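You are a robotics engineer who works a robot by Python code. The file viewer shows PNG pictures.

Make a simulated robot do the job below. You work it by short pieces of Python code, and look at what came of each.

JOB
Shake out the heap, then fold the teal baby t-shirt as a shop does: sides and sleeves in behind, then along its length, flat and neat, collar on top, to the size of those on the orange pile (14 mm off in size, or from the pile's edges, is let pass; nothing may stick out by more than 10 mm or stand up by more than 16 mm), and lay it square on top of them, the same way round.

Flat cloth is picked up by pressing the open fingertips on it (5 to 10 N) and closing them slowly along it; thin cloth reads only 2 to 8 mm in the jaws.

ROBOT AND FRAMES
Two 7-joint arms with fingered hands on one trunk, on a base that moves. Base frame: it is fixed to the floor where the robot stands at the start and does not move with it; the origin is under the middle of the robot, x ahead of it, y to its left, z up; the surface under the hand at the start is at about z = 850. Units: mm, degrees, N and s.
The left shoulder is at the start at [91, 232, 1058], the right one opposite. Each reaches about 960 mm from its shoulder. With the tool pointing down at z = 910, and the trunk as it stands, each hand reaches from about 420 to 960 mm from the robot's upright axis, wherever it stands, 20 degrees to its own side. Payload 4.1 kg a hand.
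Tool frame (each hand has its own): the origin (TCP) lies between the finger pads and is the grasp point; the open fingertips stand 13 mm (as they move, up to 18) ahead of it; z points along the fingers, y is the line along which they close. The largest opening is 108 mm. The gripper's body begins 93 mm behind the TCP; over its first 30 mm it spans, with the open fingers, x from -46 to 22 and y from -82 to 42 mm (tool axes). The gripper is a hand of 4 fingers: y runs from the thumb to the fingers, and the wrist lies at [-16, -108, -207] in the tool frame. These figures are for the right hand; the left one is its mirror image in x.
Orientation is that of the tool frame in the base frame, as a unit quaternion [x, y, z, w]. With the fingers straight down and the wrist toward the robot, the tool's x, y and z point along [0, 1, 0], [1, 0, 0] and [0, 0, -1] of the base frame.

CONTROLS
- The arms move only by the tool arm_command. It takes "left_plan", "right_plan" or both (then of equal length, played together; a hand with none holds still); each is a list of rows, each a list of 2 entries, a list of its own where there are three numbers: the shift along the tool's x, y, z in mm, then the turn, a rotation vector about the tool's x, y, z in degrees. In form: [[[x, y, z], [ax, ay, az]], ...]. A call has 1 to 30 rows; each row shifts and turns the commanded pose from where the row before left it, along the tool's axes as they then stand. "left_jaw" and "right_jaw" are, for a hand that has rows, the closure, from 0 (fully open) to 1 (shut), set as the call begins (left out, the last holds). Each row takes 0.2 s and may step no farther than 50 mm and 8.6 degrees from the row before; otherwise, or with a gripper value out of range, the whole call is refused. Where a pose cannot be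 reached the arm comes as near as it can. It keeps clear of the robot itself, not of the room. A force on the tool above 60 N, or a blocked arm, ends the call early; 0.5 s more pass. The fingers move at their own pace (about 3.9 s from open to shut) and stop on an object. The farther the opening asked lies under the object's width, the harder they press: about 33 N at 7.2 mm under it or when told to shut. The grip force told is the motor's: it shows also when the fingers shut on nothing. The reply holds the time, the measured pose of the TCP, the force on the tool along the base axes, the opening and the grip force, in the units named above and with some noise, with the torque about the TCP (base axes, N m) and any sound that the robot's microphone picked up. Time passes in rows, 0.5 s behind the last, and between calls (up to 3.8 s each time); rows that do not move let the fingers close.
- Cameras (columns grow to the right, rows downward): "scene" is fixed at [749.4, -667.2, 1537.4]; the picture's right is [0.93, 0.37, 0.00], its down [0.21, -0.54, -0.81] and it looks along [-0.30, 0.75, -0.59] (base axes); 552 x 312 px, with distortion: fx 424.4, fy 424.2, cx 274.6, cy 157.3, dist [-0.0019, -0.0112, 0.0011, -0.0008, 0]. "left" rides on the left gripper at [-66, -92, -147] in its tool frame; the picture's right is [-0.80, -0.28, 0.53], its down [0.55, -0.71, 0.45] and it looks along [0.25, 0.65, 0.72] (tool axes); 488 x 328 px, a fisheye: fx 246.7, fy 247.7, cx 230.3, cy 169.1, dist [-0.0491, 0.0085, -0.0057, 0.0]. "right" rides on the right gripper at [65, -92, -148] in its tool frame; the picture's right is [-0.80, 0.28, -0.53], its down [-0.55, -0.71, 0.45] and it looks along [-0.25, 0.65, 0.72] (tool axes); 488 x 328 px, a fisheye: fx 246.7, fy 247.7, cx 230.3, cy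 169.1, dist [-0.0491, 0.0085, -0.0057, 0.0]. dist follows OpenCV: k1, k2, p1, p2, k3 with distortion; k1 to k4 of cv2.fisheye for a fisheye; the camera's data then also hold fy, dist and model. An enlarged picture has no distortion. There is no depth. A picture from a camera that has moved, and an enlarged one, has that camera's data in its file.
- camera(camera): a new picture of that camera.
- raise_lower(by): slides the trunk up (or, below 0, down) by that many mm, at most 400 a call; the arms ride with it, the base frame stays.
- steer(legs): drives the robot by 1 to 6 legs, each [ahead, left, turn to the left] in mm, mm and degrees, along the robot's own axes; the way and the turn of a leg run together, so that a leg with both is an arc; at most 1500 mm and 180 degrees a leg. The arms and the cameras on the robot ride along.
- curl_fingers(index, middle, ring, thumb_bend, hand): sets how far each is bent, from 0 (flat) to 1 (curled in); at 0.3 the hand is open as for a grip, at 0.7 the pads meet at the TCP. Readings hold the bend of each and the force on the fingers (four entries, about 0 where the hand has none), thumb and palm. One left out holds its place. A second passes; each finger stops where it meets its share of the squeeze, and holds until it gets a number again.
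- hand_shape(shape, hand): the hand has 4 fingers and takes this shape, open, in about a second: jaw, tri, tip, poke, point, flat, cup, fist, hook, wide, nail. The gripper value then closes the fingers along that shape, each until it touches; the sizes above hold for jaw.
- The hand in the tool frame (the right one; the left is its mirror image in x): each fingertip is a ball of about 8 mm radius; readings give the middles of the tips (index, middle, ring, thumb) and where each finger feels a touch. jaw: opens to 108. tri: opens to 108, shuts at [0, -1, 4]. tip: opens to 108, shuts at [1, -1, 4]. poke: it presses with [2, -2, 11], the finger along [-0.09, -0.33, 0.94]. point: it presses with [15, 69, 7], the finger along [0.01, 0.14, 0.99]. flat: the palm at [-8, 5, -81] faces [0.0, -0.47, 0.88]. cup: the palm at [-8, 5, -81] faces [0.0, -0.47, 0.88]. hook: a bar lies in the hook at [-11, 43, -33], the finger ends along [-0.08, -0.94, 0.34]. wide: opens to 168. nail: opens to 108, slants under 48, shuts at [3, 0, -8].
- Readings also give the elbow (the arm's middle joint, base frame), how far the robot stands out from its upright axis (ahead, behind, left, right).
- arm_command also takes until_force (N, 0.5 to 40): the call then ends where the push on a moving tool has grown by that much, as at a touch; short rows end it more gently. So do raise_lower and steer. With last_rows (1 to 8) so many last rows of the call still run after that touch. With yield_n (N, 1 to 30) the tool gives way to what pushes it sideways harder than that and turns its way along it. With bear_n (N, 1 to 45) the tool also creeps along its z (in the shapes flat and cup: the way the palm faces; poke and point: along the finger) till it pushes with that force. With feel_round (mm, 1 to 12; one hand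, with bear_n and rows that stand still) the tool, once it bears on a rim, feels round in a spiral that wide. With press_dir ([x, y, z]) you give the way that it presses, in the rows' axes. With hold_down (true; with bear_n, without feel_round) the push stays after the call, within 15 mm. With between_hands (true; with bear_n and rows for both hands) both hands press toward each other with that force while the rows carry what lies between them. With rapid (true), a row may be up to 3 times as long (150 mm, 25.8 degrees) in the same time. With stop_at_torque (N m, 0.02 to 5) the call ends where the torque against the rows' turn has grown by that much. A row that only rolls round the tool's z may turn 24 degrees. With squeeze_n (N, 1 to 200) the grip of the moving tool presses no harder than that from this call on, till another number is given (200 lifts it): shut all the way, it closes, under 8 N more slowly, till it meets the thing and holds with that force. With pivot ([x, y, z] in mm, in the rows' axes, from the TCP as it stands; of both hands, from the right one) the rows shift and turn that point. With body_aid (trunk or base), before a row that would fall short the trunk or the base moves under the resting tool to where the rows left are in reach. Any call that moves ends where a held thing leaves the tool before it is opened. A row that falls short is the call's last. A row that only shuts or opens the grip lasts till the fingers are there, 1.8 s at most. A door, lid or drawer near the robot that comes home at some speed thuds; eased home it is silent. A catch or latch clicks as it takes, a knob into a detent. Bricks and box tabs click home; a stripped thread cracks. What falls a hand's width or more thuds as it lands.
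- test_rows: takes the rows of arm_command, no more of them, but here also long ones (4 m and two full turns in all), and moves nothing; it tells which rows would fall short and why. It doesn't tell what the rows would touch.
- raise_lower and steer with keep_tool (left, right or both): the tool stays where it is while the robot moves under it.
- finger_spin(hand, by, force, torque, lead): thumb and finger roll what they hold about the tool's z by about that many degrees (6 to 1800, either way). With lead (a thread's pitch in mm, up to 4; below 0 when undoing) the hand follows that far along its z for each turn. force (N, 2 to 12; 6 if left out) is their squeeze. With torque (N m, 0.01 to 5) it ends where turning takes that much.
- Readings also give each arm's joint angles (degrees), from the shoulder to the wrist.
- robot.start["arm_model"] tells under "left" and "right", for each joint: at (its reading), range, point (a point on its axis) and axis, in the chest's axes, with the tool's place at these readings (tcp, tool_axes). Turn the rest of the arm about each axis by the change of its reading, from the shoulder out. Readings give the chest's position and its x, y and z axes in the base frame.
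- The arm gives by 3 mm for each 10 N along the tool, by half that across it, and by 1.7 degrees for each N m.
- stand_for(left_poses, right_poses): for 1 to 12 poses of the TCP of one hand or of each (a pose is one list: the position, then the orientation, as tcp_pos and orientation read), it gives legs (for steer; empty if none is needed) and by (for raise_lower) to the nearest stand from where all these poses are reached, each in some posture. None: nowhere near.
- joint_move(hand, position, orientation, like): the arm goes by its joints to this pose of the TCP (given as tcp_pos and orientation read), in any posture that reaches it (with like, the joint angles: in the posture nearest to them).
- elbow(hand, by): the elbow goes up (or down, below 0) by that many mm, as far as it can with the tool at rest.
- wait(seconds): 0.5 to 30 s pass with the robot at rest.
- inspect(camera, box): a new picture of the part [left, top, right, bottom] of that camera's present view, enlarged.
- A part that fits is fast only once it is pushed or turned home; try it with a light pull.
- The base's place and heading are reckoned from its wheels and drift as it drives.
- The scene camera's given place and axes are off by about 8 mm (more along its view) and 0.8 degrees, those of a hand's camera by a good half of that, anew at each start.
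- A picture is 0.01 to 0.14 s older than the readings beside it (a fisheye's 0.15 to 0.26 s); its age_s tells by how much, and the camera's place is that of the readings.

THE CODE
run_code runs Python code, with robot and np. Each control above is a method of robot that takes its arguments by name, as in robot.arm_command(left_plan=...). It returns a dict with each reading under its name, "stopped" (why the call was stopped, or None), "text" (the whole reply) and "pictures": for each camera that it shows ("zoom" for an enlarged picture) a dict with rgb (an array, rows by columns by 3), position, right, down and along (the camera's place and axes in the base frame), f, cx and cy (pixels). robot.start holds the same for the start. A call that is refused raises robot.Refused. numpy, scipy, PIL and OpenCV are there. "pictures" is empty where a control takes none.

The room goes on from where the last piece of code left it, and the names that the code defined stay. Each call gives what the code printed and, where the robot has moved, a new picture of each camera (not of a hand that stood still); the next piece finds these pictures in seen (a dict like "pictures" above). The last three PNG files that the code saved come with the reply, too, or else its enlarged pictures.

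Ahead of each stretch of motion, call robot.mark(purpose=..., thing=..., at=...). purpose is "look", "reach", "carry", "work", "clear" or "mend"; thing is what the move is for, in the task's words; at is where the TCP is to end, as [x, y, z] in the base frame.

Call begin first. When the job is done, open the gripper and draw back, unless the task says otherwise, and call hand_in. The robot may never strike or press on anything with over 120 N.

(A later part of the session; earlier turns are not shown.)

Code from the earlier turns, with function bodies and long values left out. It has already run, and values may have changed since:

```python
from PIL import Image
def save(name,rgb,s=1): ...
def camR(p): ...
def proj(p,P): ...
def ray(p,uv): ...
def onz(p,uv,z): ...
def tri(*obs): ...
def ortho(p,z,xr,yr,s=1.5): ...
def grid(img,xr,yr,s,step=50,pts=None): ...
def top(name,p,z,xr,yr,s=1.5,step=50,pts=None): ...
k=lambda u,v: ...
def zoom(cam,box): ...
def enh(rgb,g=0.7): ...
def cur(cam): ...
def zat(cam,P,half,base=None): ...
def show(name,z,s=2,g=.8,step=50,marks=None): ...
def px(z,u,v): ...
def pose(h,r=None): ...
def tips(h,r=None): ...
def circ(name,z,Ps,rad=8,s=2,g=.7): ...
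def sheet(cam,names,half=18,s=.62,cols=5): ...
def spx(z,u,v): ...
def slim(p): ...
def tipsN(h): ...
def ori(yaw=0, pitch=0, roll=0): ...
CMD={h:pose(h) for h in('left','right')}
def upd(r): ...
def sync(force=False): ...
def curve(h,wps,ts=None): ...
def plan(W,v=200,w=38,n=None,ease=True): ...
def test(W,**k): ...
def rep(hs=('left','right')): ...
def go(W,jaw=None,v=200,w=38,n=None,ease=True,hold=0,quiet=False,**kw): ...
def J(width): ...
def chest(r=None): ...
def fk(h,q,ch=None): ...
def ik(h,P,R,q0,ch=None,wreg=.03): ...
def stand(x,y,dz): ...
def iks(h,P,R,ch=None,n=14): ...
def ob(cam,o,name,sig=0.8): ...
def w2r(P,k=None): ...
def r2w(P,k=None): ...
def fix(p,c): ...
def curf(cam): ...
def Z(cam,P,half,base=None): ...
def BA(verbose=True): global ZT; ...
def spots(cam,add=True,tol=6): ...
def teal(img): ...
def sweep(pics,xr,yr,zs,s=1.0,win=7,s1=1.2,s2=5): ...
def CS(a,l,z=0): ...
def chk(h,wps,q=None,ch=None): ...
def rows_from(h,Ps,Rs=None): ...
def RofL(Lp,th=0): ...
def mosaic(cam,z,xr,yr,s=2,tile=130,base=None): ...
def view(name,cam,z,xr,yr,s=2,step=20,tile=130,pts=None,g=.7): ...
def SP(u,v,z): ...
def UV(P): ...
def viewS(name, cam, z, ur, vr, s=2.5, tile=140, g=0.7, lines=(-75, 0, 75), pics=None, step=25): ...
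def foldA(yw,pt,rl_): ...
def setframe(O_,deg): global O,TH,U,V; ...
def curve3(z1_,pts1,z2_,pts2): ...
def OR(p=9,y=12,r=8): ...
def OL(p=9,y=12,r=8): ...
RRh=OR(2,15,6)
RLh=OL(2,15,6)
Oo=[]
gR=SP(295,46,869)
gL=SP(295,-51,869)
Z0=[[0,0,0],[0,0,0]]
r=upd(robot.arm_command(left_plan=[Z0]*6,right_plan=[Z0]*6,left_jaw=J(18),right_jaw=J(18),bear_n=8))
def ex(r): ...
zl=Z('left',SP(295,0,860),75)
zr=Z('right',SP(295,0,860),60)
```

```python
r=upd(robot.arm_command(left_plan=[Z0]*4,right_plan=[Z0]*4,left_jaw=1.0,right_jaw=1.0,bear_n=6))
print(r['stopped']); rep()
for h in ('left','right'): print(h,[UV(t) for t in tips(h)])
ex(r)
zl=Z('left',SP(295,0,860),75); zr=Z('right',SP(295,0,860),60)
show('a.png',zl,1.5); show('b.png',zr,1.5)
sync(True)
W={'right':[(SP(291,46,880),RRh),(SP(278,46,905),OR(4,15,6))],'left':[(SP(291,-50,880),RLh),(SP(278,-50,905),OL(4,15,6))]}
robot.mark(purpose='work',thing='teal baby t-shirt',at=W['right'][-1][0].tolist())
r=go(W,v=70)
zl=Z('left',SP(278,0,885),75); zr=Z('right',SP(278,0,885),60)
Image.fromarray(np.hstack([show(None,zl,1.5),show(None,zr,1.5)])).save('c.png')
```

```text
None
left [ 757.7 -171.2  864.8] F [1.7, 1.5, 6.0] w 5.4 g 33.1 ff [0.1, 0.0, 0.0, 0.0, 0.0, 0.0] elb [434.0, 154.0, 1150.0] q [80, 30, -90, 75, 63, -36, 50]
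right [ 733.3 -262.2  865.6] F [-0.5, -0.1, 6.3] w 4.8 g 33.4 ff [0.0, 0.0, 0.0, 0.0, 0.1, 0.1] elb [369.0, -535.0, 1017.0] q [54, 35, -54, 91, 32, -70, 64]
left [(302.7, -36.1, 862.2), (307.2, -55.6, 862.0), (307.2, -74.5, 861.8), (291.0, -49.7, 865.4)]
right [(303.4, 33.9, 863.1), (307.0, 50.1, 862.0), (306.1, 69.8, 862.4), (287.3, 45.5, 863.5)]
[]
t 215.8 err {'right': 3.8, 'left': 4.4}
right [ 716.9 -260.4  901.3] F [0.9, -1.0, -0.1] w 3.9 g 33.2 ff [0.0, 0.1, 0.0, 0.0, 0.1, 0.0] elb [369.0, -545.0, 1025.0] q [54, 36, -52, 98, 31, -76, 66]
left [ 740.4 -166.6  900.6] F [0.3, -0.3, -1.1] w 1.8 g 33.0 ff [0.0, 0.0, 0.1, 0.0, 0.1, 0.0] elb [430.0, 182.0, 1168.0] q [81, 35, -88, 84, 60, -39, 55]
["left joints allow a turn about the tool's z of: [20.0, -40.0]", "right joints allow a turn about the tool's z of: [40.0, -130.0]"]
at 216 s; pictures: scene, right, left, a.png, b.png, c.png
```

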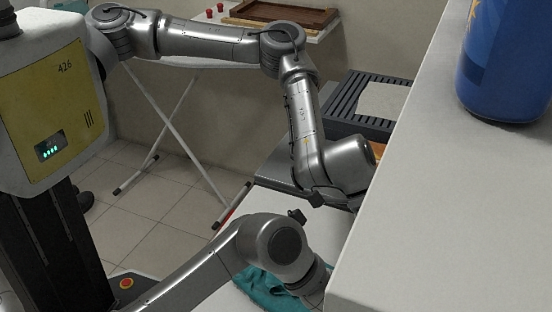

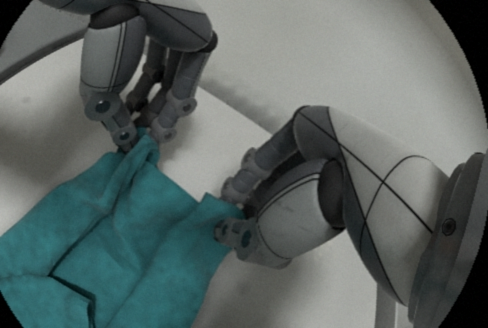

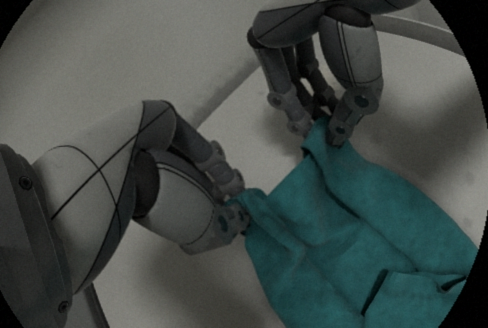

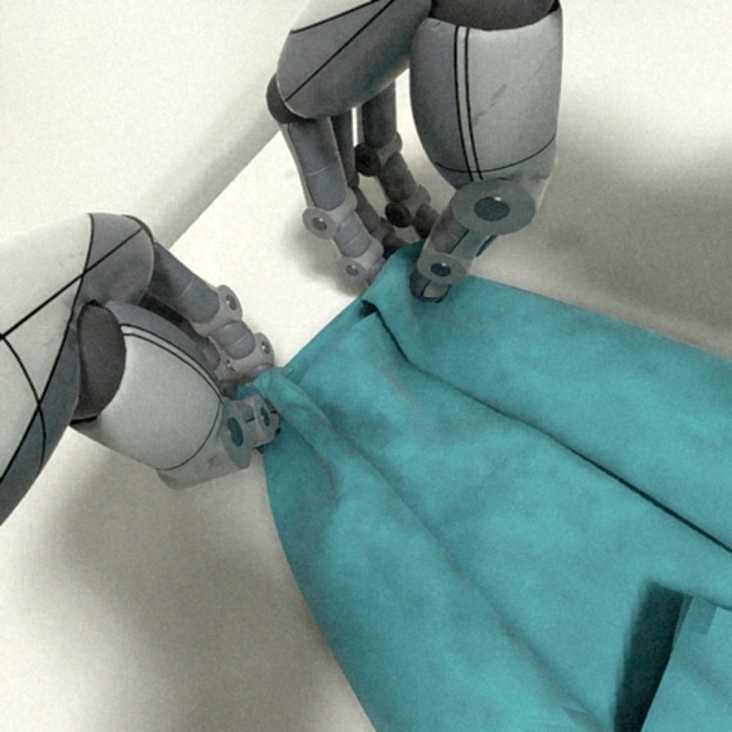

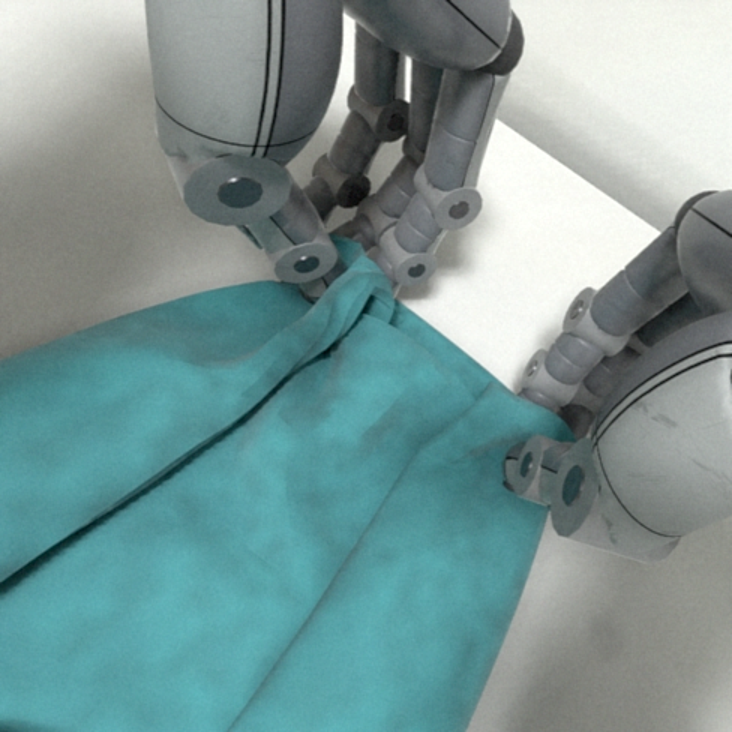

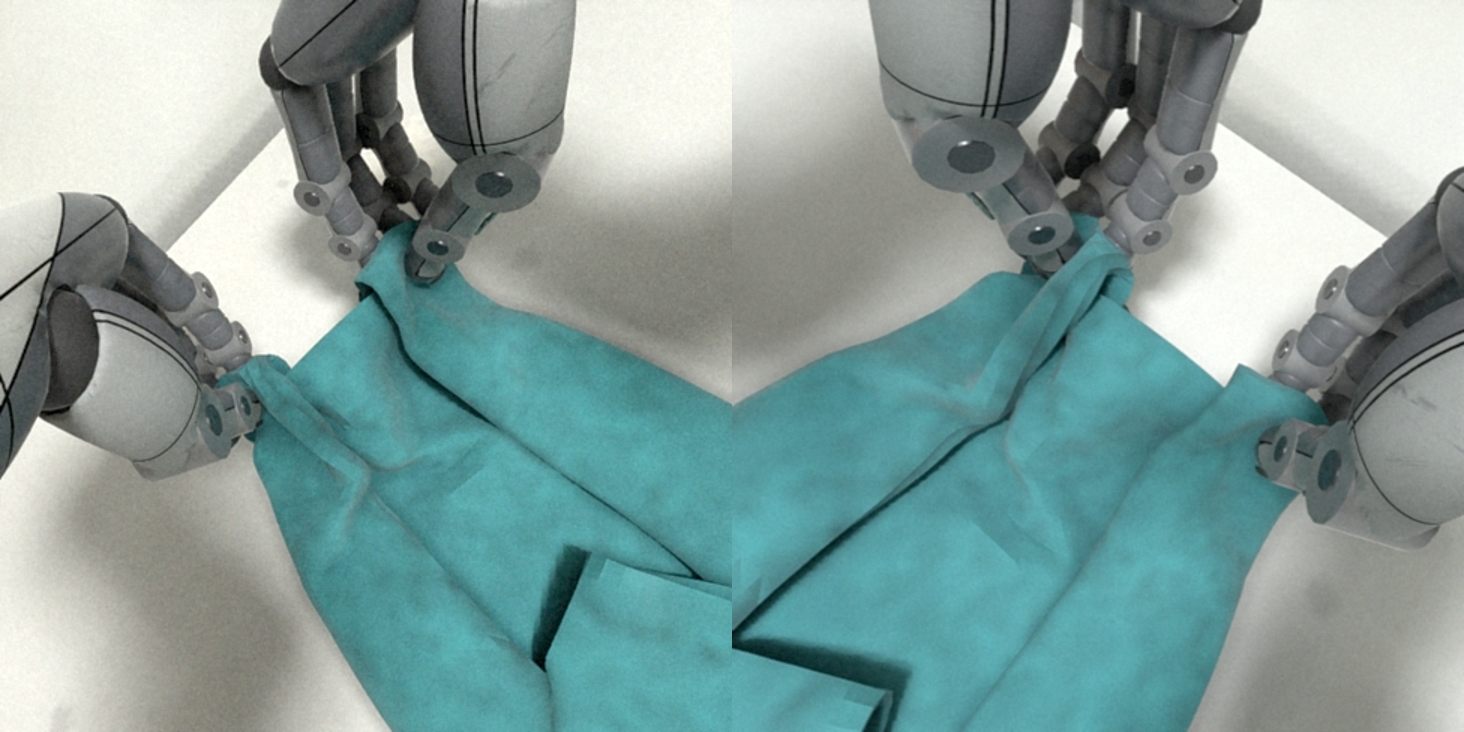

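```python
zl['s']=1.5; zr['s']=1.5
for z in (855,870,885,895):
    print(z,[UV(onz(*px(zl,*p),z)) for p in ((298,362),(360,306))],[UV(onz(*px(zr,p[0]-732,p[1]),z)) for p in ((1105,300),(1225,386))])
zl2=Z('left',SP(275,0,880),42); zr2=Z('right',SP(275,0,880),36)
show('a.png',zl2,1.8); show('b.png',zr2,1.8)
pl=[Z('left',SP(240,0,870),75),Z('right',SP(240,0,870),60)]
P_=[SP(u,v,0) for u in (170,310) for v in (-80,80)]; xr=(min(p[0] for p in P_),max(p[0] for p in P_)); yr=(min(p[1] for p in P_),max(p[1] for p in P_))
Hh,Cc=sweep(pl,xr,yr,np.arange(850,912,2.0),s=1.0,win=5)
def hmap(Hh,Cc,xr,yr,us,vs):
    print('    ',' '.join('%4d'%v for v in vs))
    for u in us:
        row=[]
        for v in vs:
            P=SP(u,v,0); i=int(xr[1]-P[0]); j=int(yr[1]-P[1])
            row.append('%4d'%(Hh[i,j]-851) if 0<=i<Hh.shape[0] and 0<=j<Hh.shape[1] and Cc[i,j]>.55 else '   .')
        print('%4d'%u,' '.join(row))
hmap(Hh,Cc,xr,yr,range(300,170,-10),range(-70,71,10))
```

```text
855 [(304.5, -14.5, 855.0), (305.8, 31.3, 855.0)] [(302.1, -43.5, 855.0), (308.4, 18.7, 855.0)]
870 [(294.0, -15.8, 870.0), (295.2, 26.5, 870.0)] [(291.9, -38.4, 870.0), (297.8, 19.0, 870.0)]
885 [(283.4, -17.2, 885.0), (284.6, 21.6, 885.0)] [(281.7, -33.4, 885.0), (287.1, 19.2, 885.0)]
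895 [(276.4, -18.0, 895.0), (277.5, 18.4, 895.0)] [(274.9, -30.0, 895.0), (279.9, 19.3, 895.0)]
      -70  -60  -50  -40  -30  -20  -10    0   10   20   30   40   50   60   70
 300    .    5    .    .    .   27   27   25   21    .   -1    .    .    .    .
 290    .    .    .    .    .   35   37   37   33    .    3    .   59    .    .
 280    .    .    .    .    .    .   47   49   47    .    5   59    .    .    .
 270   29   35    .    .   59    .   51   57    .    .   55    .    .    .   17
 260   35   39    .   55   57   51   49   53   51   53   57   37   25   15   13
 250   33   35    .   49   45   45   45   57   37   33   21   27   25   13   11
 240   19   21   29   41   37   31   29   29   19   23   29   29   21   15   15
 230   17   21   27   33   27   25   27   11   19   19   19   27   23   19   17
 220   19   21   21   17   13   13    7   11    9   11   11   19   15   15   15
 210   19   17   17   15   15   15    9   11    9    9    9   13   13   15   13
 200   17   19   19   19   15   15    9    7    7    7    7   11   11   15   13
 190   15   19   21   19   15   15    7    3    5    5    5   11   11   13   11
 180   13   19   21   11   13   15    7    7    7    7    7   11   11   13   11
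at 221 s; pictures: a.png, b.png
```

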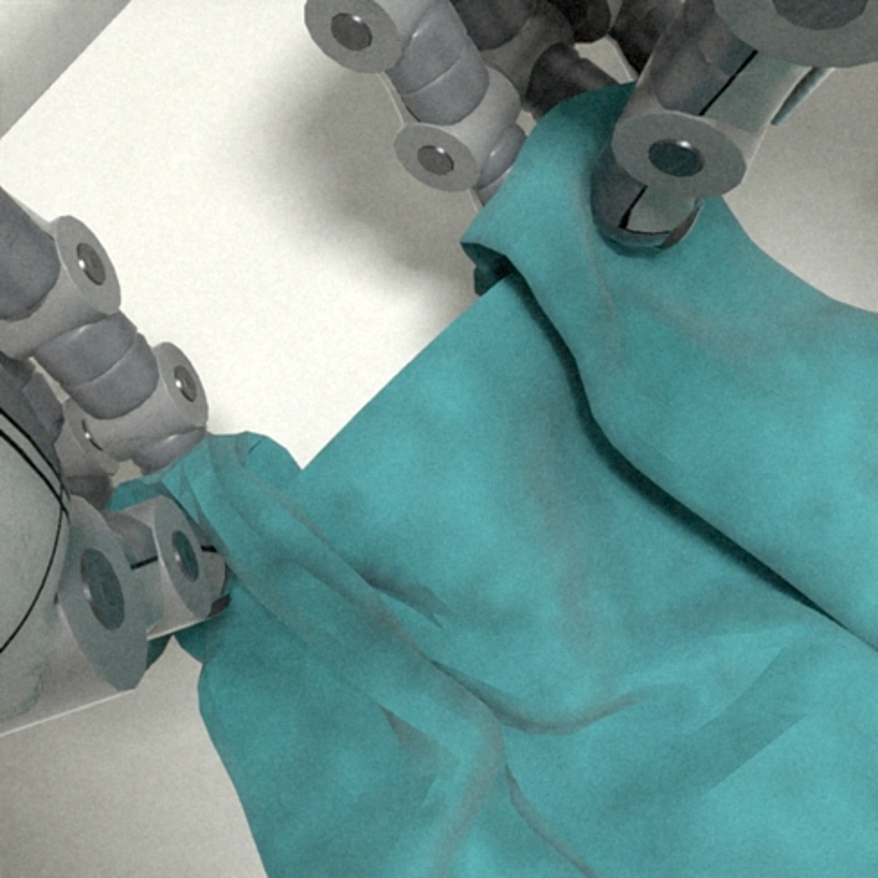

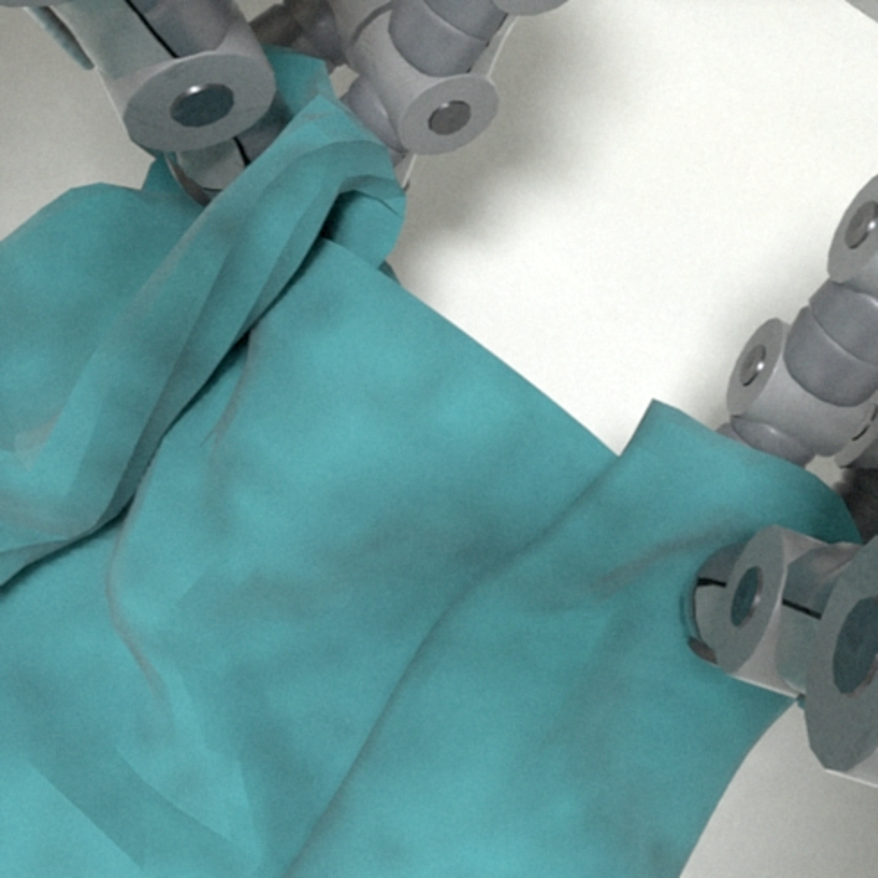

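```python
sync(True)
print(UV(CMD['left'][0]),UV(CMD['right'][0]))
arc=[(266,932,7),(230,966,12),(180,980,17),(132,964,22),(102,935,26)]
W={'right':[(SP(u,47,z),OR(p,14,6)) for u,z,p in arc],'left':[(SP(u,-51,z),OL(p,14,6)) for u,z,p in arc]}
W2={'right':W['right']+[(SP(72,47,890),OR(30,14,6)),(SP(20,47,885),OR(25,14,6))],'left':W['left']+[(SP(72,-51,890),OL(30,14,6)),(SP(20,-51,885),OL(25,14,6))]}
test(W2)
```

```text
(277.7, -49.9, 900.6) (278.5, 46.8, 901.3)
10 rows: every row is in reach
left fingertips at the last pose, as now bent (base frame): [[496.0, -115.0, 884.0], [503.0, -96.0, 882.0], [505.0, -78.0, 881.0], [487.0, -101.0, 881.0]]
right fingertips at the last pose, as now bent (base frame): [[478.0, -188.0, 885.0], [477.0, -208.0, 883.0], [469.0, -223.0, 882.0], [461.0, -194.0, 880.0]]
at 225 s; pictures: scene
```

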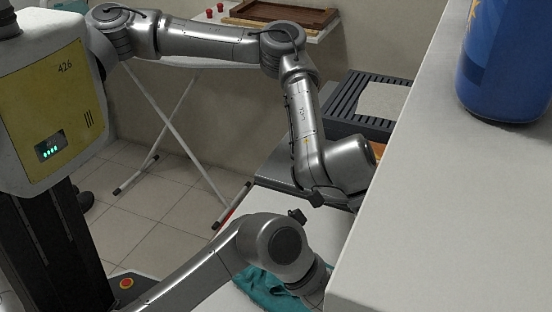

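```python
W={'right':W['right'][:4],'left':W['left'][:4]}
robot.mark(purpose='work',thing='teal baby t-shirt',at=W['right'][-1][0].tolist())
r=go(W,v=130)
zl=Z('left',SP(90,0,900),100); zr=Z('right',SP(90,0,900),100); zs=Z('scene',SP(90,0,890),140)
show('a.png',zl,1.6); show('b.png',zr,1.6); show('c.png',zs,1.8)
```

```text
t 227.2 err {'right': 1.0, 'left': 1.1}
right [ 575.  -223.2  963.3] F [-0.5, -0.5, -0.9] w 0.0 g 33.5 ff [0.0, 0.0, 0.1, 0.1, 0.1, 0.1] elb [336.0, -562.0, 987.0] q [47, 38, -60, 130, 2, -96, 83]
left [ 599.1 -128.3  963.4] F [0.9, 1.3, -2.4] w 0.0 g 33.3 ff [0.0, 0.1, 0.0, 0.1, 0.0, 0.0] elb [359.0, 311.0, 1118.0] q [65, 52, -78, 124, 14, -54, 85]
["left joints allow a turn about the tool's z of: [260.0, -50.0]", "right joints allow a turn about the tool's z of: [20.0, -330.0]"]
at 227 s; pictures: scene, right, left, a.png, b.png, c.png
```

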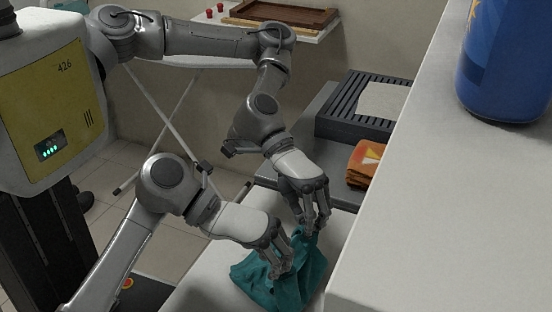

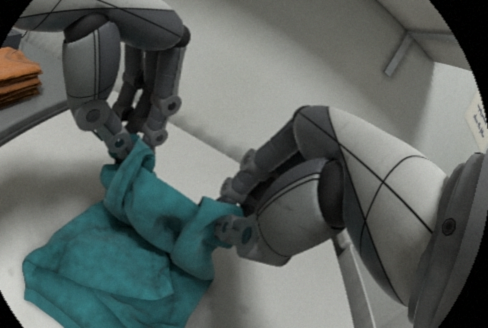

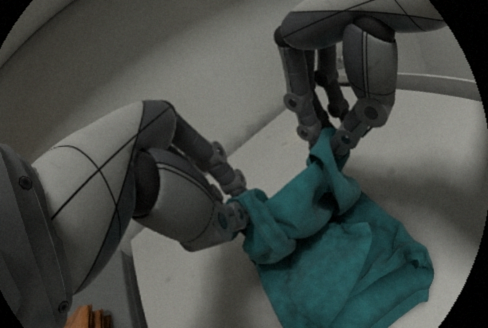

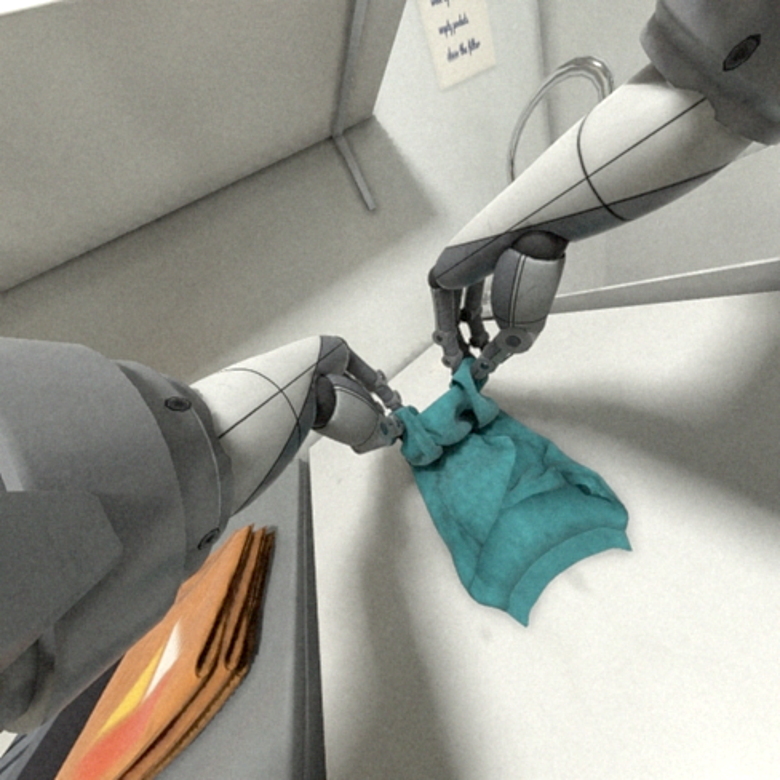

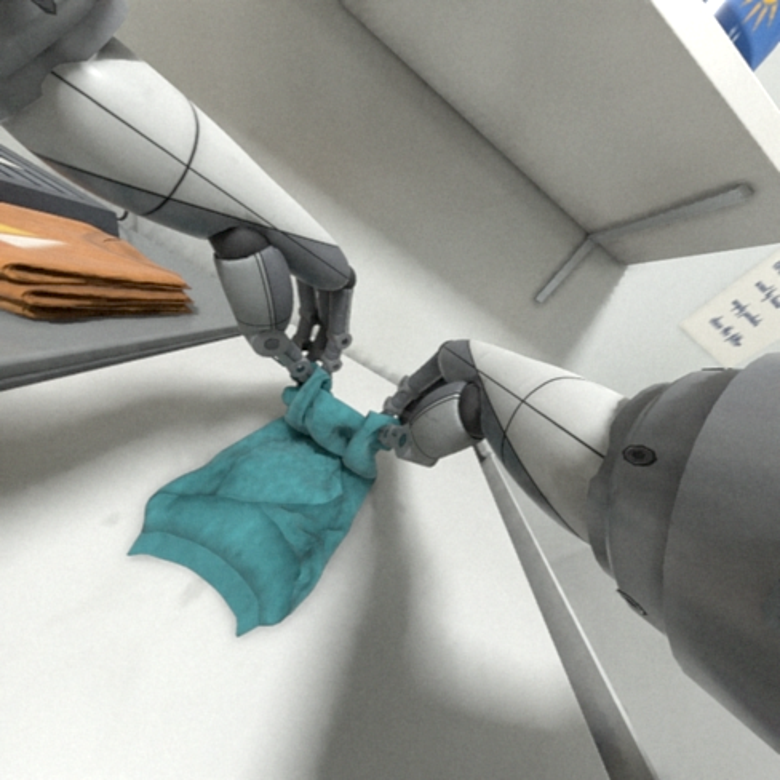

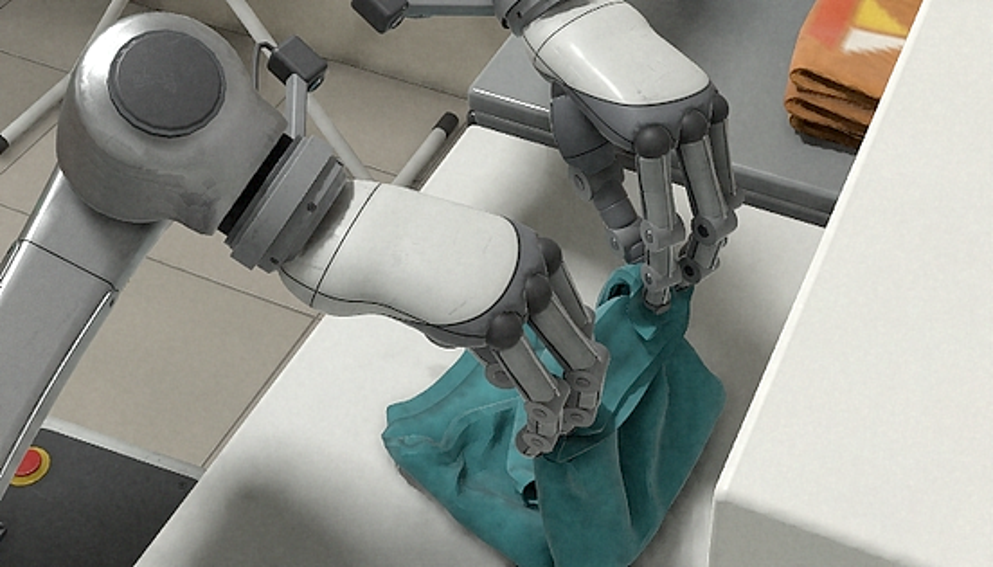

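```python
def Zd(cam,P,half):
    # zoom by several tries: box from projected corners, limited in size
    return Z(cam,P,half)
zl=Z('left',SP(135,0,940),55); zr=Z('right',SP(135,0,940),50); zs=Z('scene',SP(140,0,915),80)
Image.fromarray(np.hstack([show(None,zl,1.5),show(None,zr,1.5)])).save('a.png'); show('b.png',zs,2)
Oo=[]
for cam in ('left','right'):
    viewS('v1.png',cam,855,(-30,170),(-105,105),s=3,tile=110); Oo.append(np.array(Image.open('v1.png')))
Image.fromarray(np.hstack([show(None,zl,1.5),show(None,zr,1.5)])).save('a.png'); show('b.png',zs,2)
Image.fromarray(np.hstack(Oo)).save('c.png')
```

```text
at 228 s; pictures: a.png, b.png, c.png
```

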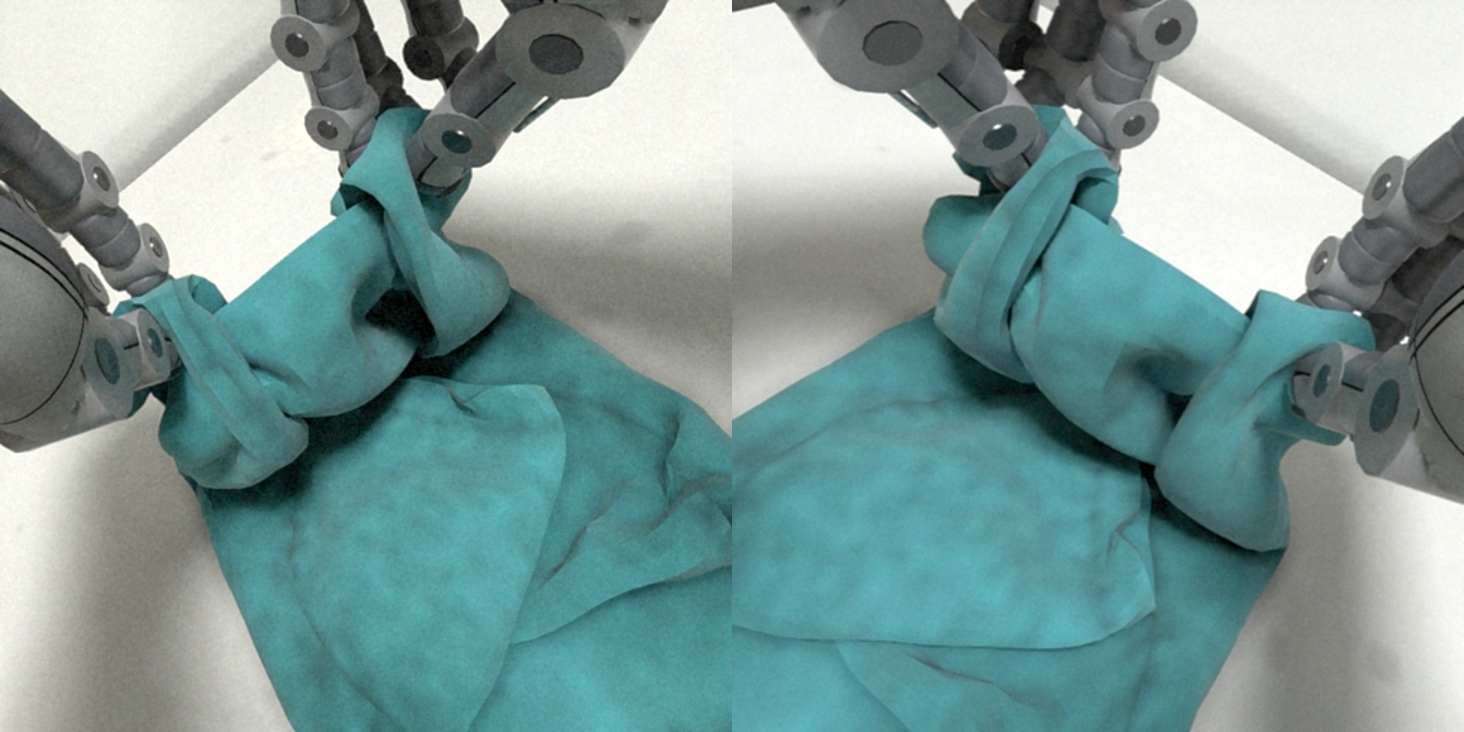

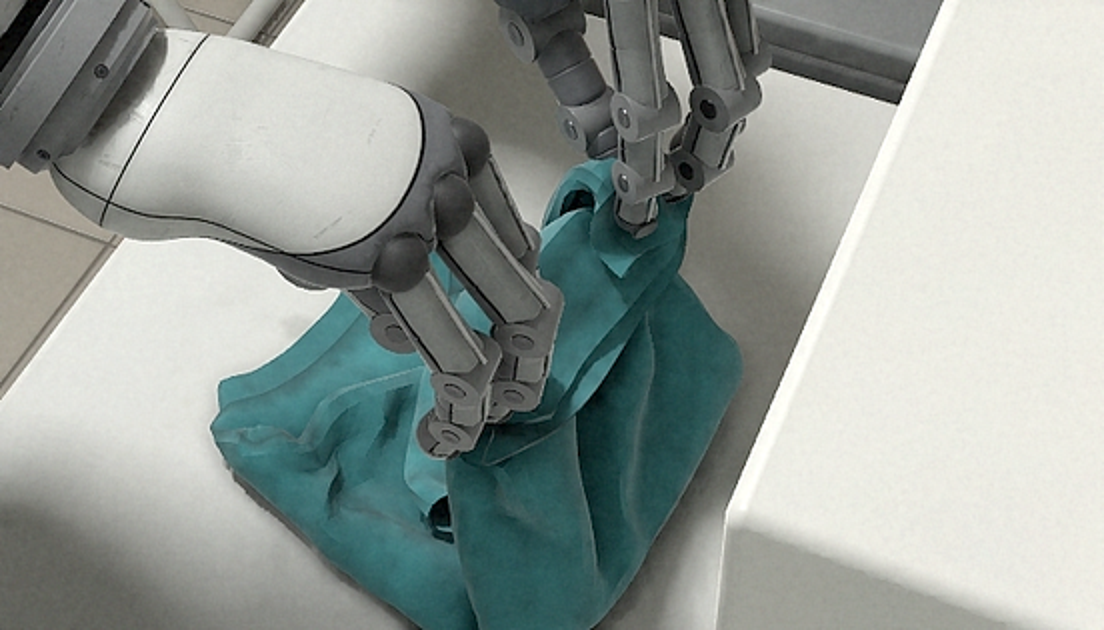

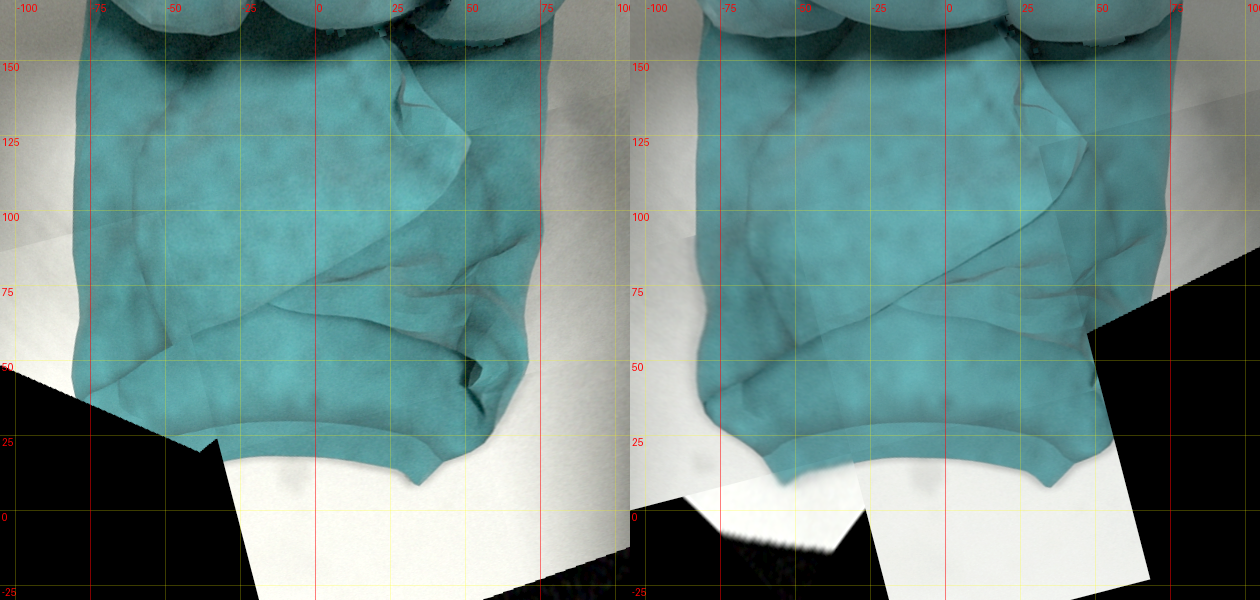

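```python
arc=[(104,940,26),(78,906,30)]
W={'right':[(SP(u,46,z),OR(p,14,6)) for u,z,p in arc],'left':[(SP(u,-54,z),OL(p,14,6)) for u,z,p in arc]}
robot.mark(purpose='work',thing='teal baby t-shirt',at=W['right'][-1][0].tolist())
r=go(W,v=90)
zl=Z('left',SP(85,0,885),65); zr=Z('right',SP(85,0,885),60); zs=Z('scene',SP(100,0,875),105)
Image.fromarray(np.hstack([show(None,zl,1.5),show(None,zr,1.5)])).save('a.png'); show('b.png',zs,2)
viewS('c.png','scene',865,(-20,230),(-120,110),s=3,tile=130)
```

```text
t 230.1 err {'right': 0.5, 'left': 0.6}
right [ 523.2 -209.1  905.6] F [-1.5, -0.9, -1.3] w 0.0 g 33.1 ff [0.1, 0.0, 0.0, 0.0, 0.0, 0.1] elb [295.0, -559.0, 936.0] q [38, 35, -72, 130, -21, -95, 88]
left [ 547.9 -112.7  905.4] F [0.4, 1.1, -1.2] w 0.0 g 33.0 ff [0.0, 0.0, 0.1, 0.1, 0.0, 0.1] elb [306.0, 334.0, 1036.0] q [48, 52, -78, 126, -12, -54, 90]
["left joints allow a turn about the tool's z of: [300.0, -50.0]", "right joints allow a turn about the tool's z of: [40.0, -140.0]"]
at 230 s; pictures: scene, right, left, a.png, b.png, c.png
```

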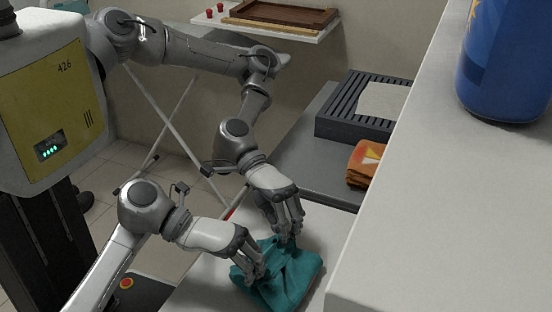

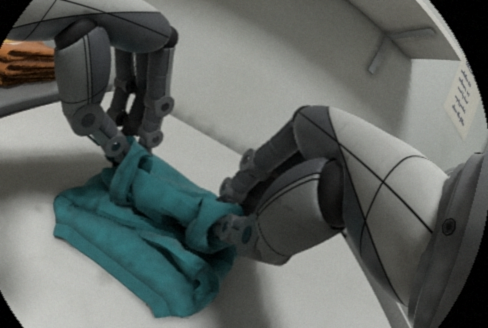

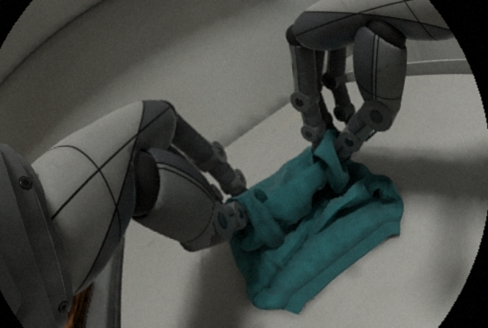

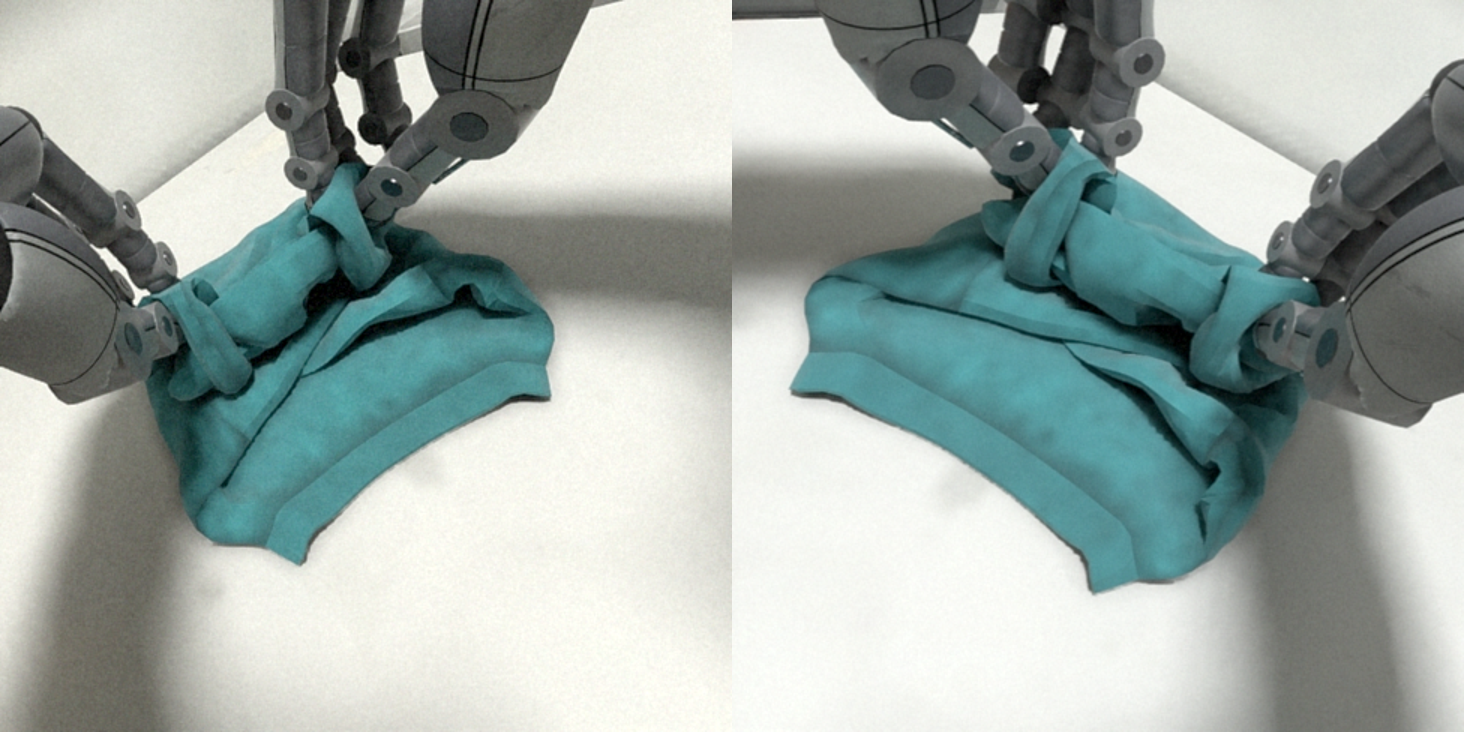

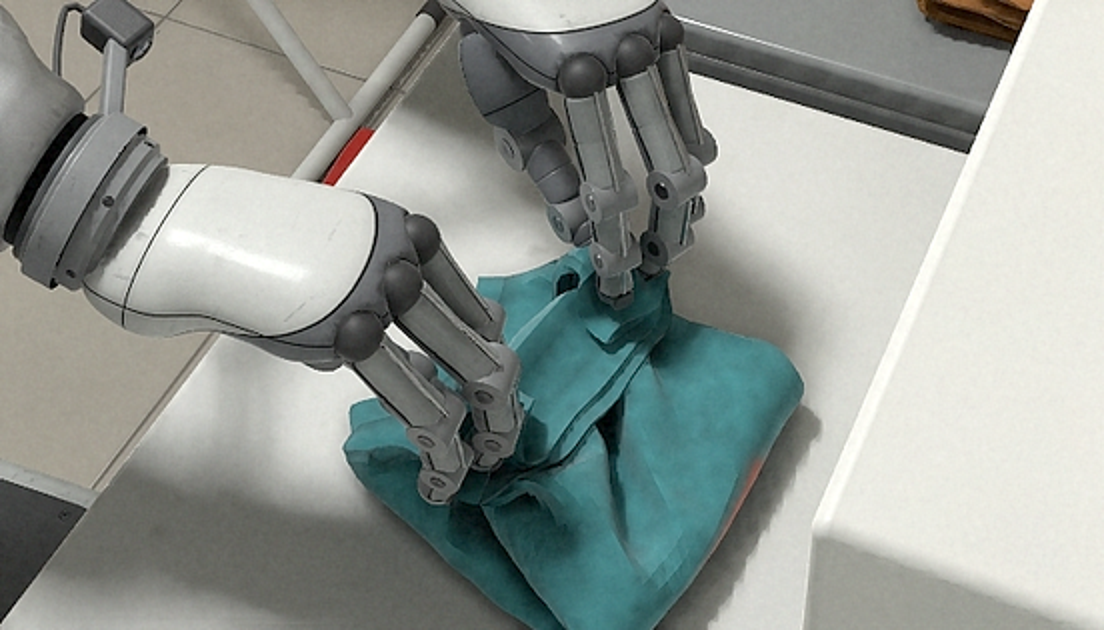

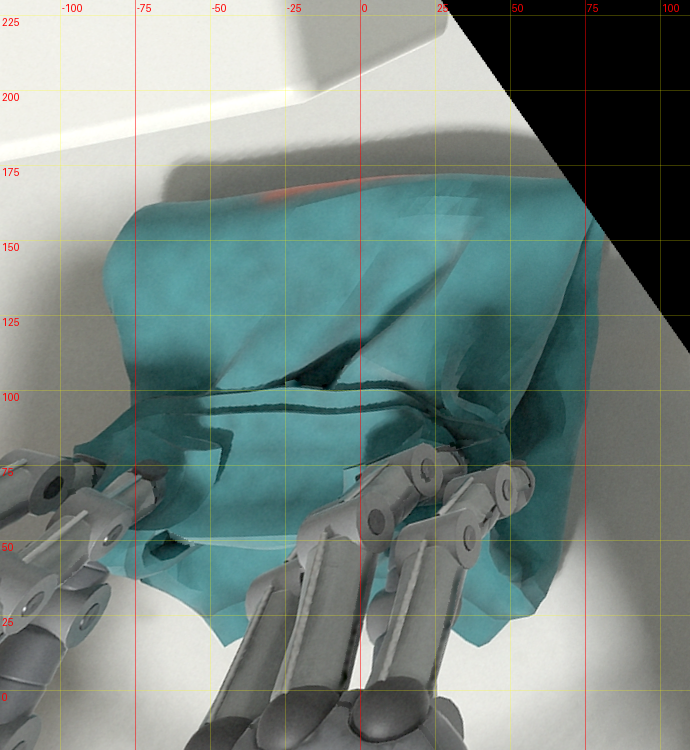

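```python
W={'right':[(SP(80,48,897),OR(24,14,6))],'left':[(SP(80,-56,897),OL(24,14,6))]}
robot.mark(purpose='work',thing='teal baby t-shirt',at=W['right'][-1][0].tolist())
r=go(W,n=2,quiet=True)
W={'right':[(SP(80,48,903),OR(10,14,6))],'left':[(SP(80,-56,903),OL(10,14,6))]}
r=go(W,jaw={'left':J(70),'right':J(70)},n=11)
for h in ('left','right'): print(h,[UV(t) for t in tips(h)])
zl=Z('left',SP(85,0,885),75); zr=Z('right',SP(85,0,885),65); zs=Z('scene',SP(100,0,875),105)
Image.fromarray(np.hstack([show(None,zl,1.5),show(None,zr,1.5)])).save('a.png'); show('b.png',zs,2)
```

```text
["left joints allow a turn about the tool's z of: [270.0, -50.0]", "right joints allow a turn about the tool's z of: [40.0, -130.0]"]
t 233.6 err {'right': 0.6, 'left': 0.6}
right [ 524.9 -211.8  902.6] F [-0.5, -1.6, -0.7] w 71.1 g 0.0 ff [0.0, 0.0, 0.0, 0.0, 0.1, 0.0] elb [319.0, -555.0, 959.0] q [43, 35, -61, 132, 9, -99, 84]
left [ 550.  -111.   902.7] F [0.1, -0.1, -1.3] w 71.1 g 0.0 ff [0.0, 0.0, 0.0, 0.0, 0.0, 0.0] elb [356.0, 317.0, 1121.0] q [65, 53, -84, 127, 22, -56, 83]
["left joints allow a turn about the tool's z of: [260.0, -50.0]", "right joints allow a turn about the tool's z of: [20.0, -330.0]"]
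left [(119.5, -37.6, 906.9), (123.7, -55.7, 906.0), (127.4, -74.1, 907.5), (40.0, -69.8, 891.1)]
right [(120.7, 29.7, 905.8), (124.7, 46.7, 904.6), (128.0, 65.6, 907.9), (41.0, 61.4, 890.8)]
at 234 s; pictures: scene, right, left, a.png, b.png
```

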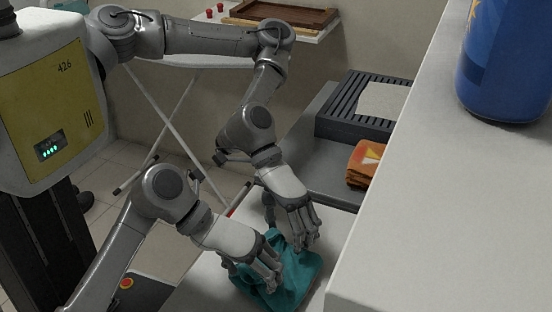

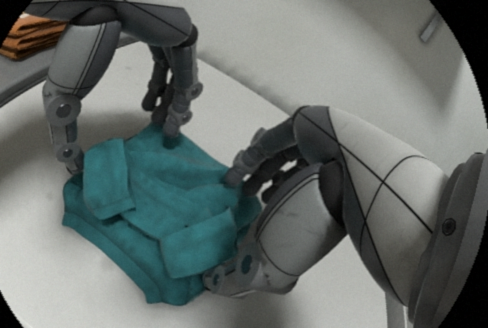

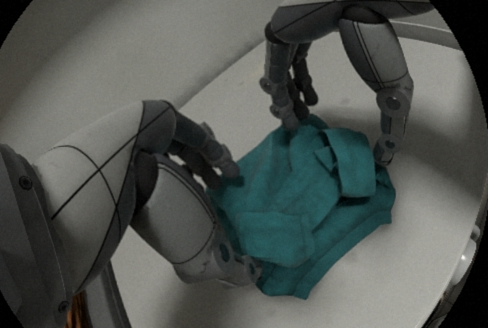

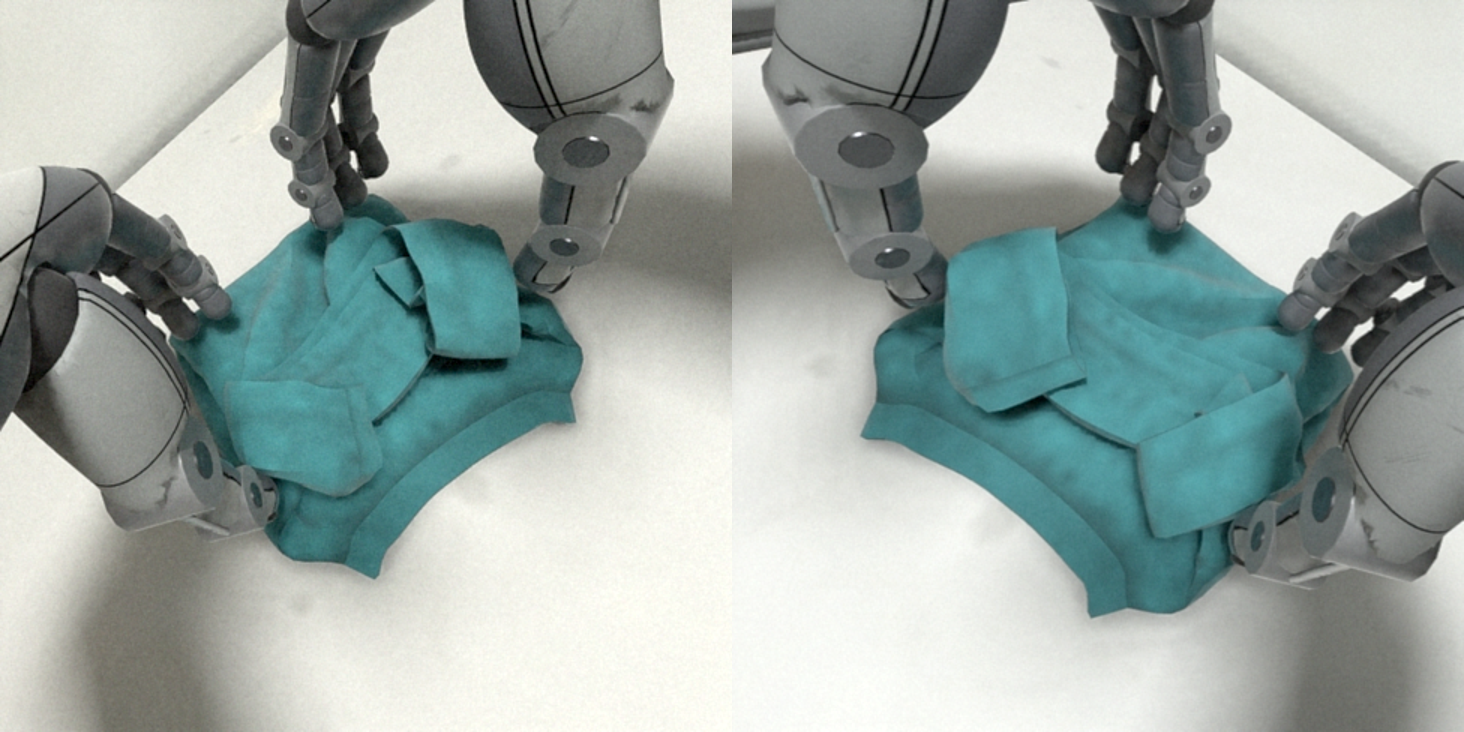

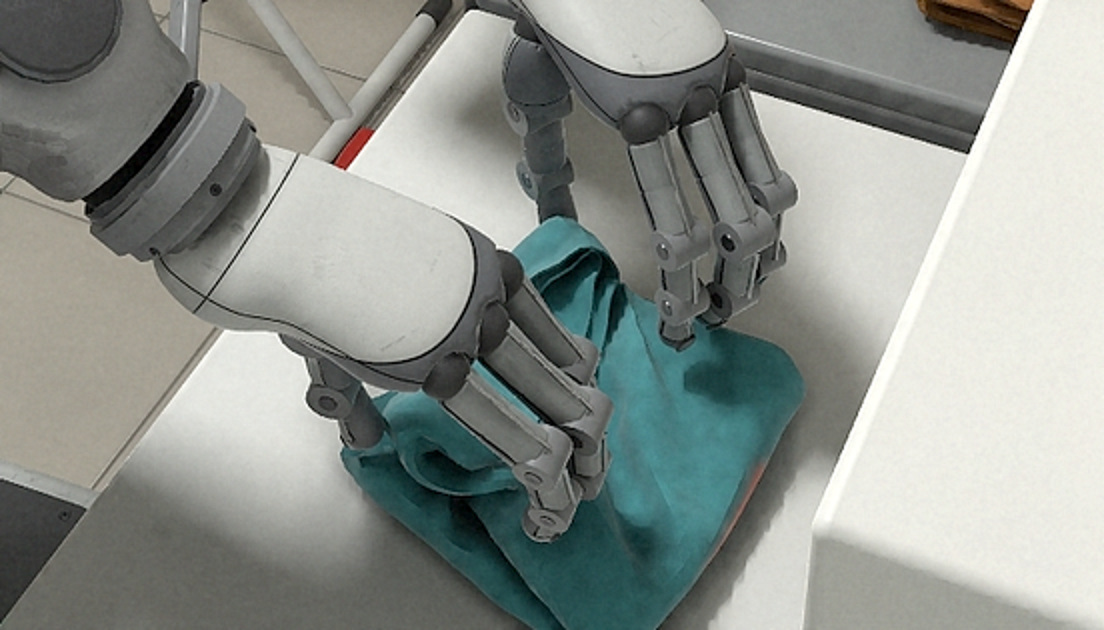

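```python
def hm(pics,ur,vr,zs,du=10,dv=10,win=5):
    P_=[SP(u,v,0) for u in (ur[0]-10,ur[1]+10) for v in (vr[0]-10,vr[1]+10)]; xr=(min(p[0] for p in P_),max(p[0] for p in P_)); yr=(min(p[1] for p in P_),max(p[1] for p in P_))
    Hh,Cc=sweep(pics,xr,yr,zs,s=1.0,win=win)
    hmap(Hh,Cc,xr,yr,range(ur[1],ur[0]-1,-du),range(vr[0],vr[1]+1,dv)); return Hh,Cc,xr,yr
pl=[Z('left',SP(85,0,880),70),Z('right',SP(85,0,880),62)]
_=hm(pl,(10,170),(-80,80),np.arange(850,925,2.0),win=4)
z1=Z('left',SP(70,42,892),36); z2=Z('right',SP(70,-50,892),33); z3=Z('scene',SP(75,-5,890),60)
z4=Z('left',SP(70,-42,892),33); z5=Z('right',SP(70,36,892),30)
Image.fromarray(np.hstack([show(None,z1,1.5),show(None,z5,1.5)])).save('a.png'); Image.fromarray(np.hstack([show(None,z4,1.5),show(None,z2,1.5)])).save('b.png'); show('c.png',z3,2)
```

```text
-80  -70  -60  -50  -40  -30  -20  -10    0   10   20   30   40   50   60   70   80
 170   33    .   57    9    .    .   23   25   23   23    .    .    .   55   53    .    .
 160    .   55   59    .    .    .   31   31   33   35    .   13    .    .    .    .    .
 150    .    .   -1   -1   -1    3   39   37   43   29   23   21    7    .    .    .    .
 140    .    .   11    9   27    7   47   43   51   51   27   27   17    .   27    .    .
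 130    .   65   63   21   31   31   55   55   59   71   73   37   25   55   65   35    .
 120   65   63   17   31   31   31   67   65   67   69   67   35   35   41   35   33    .
 110   65   25   27   33   35   35   31   73   73   73   37   41   43   41   37    .    .
 100   65   51   31   37   37   39   25   25   29   33   37   53   17    5    .    .   45
  90   67   57   -1    .   39   31   27   25   31   33   45   61    .   -1   -1    .   51
  80   71   61   61    .    .   65   31   27   29   27   53   53   57   11   45   41   61
  70   73   49   53   39    .   73   33   29   27   27   -1    .   57   53   47   45   67
  60   73   49   53   55   57   55   49   -1   25   27    .   57   55   51   49    .    .
  50    .    .   53   55   51   53   45   -1   25   -1   45   59   51   47    .    .    .
  40    7    9   49   51   37   41   41    3    3    1   -1   21   37   41   17   13    3
  30    9    7    3   -1   35   37   -1    1    3    1    3   -1   -1    7    7   13   11
  20   37    5    3    5    1   -1   -1    1   -1   -1   -1    3    5    5    7    7   21
  10    .    3    3    1   -1   -1   -1    1   -1   -1   -1   -1    1    3   11   29   27
at 234 s; pictures: a.png, b.png, c.png
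```

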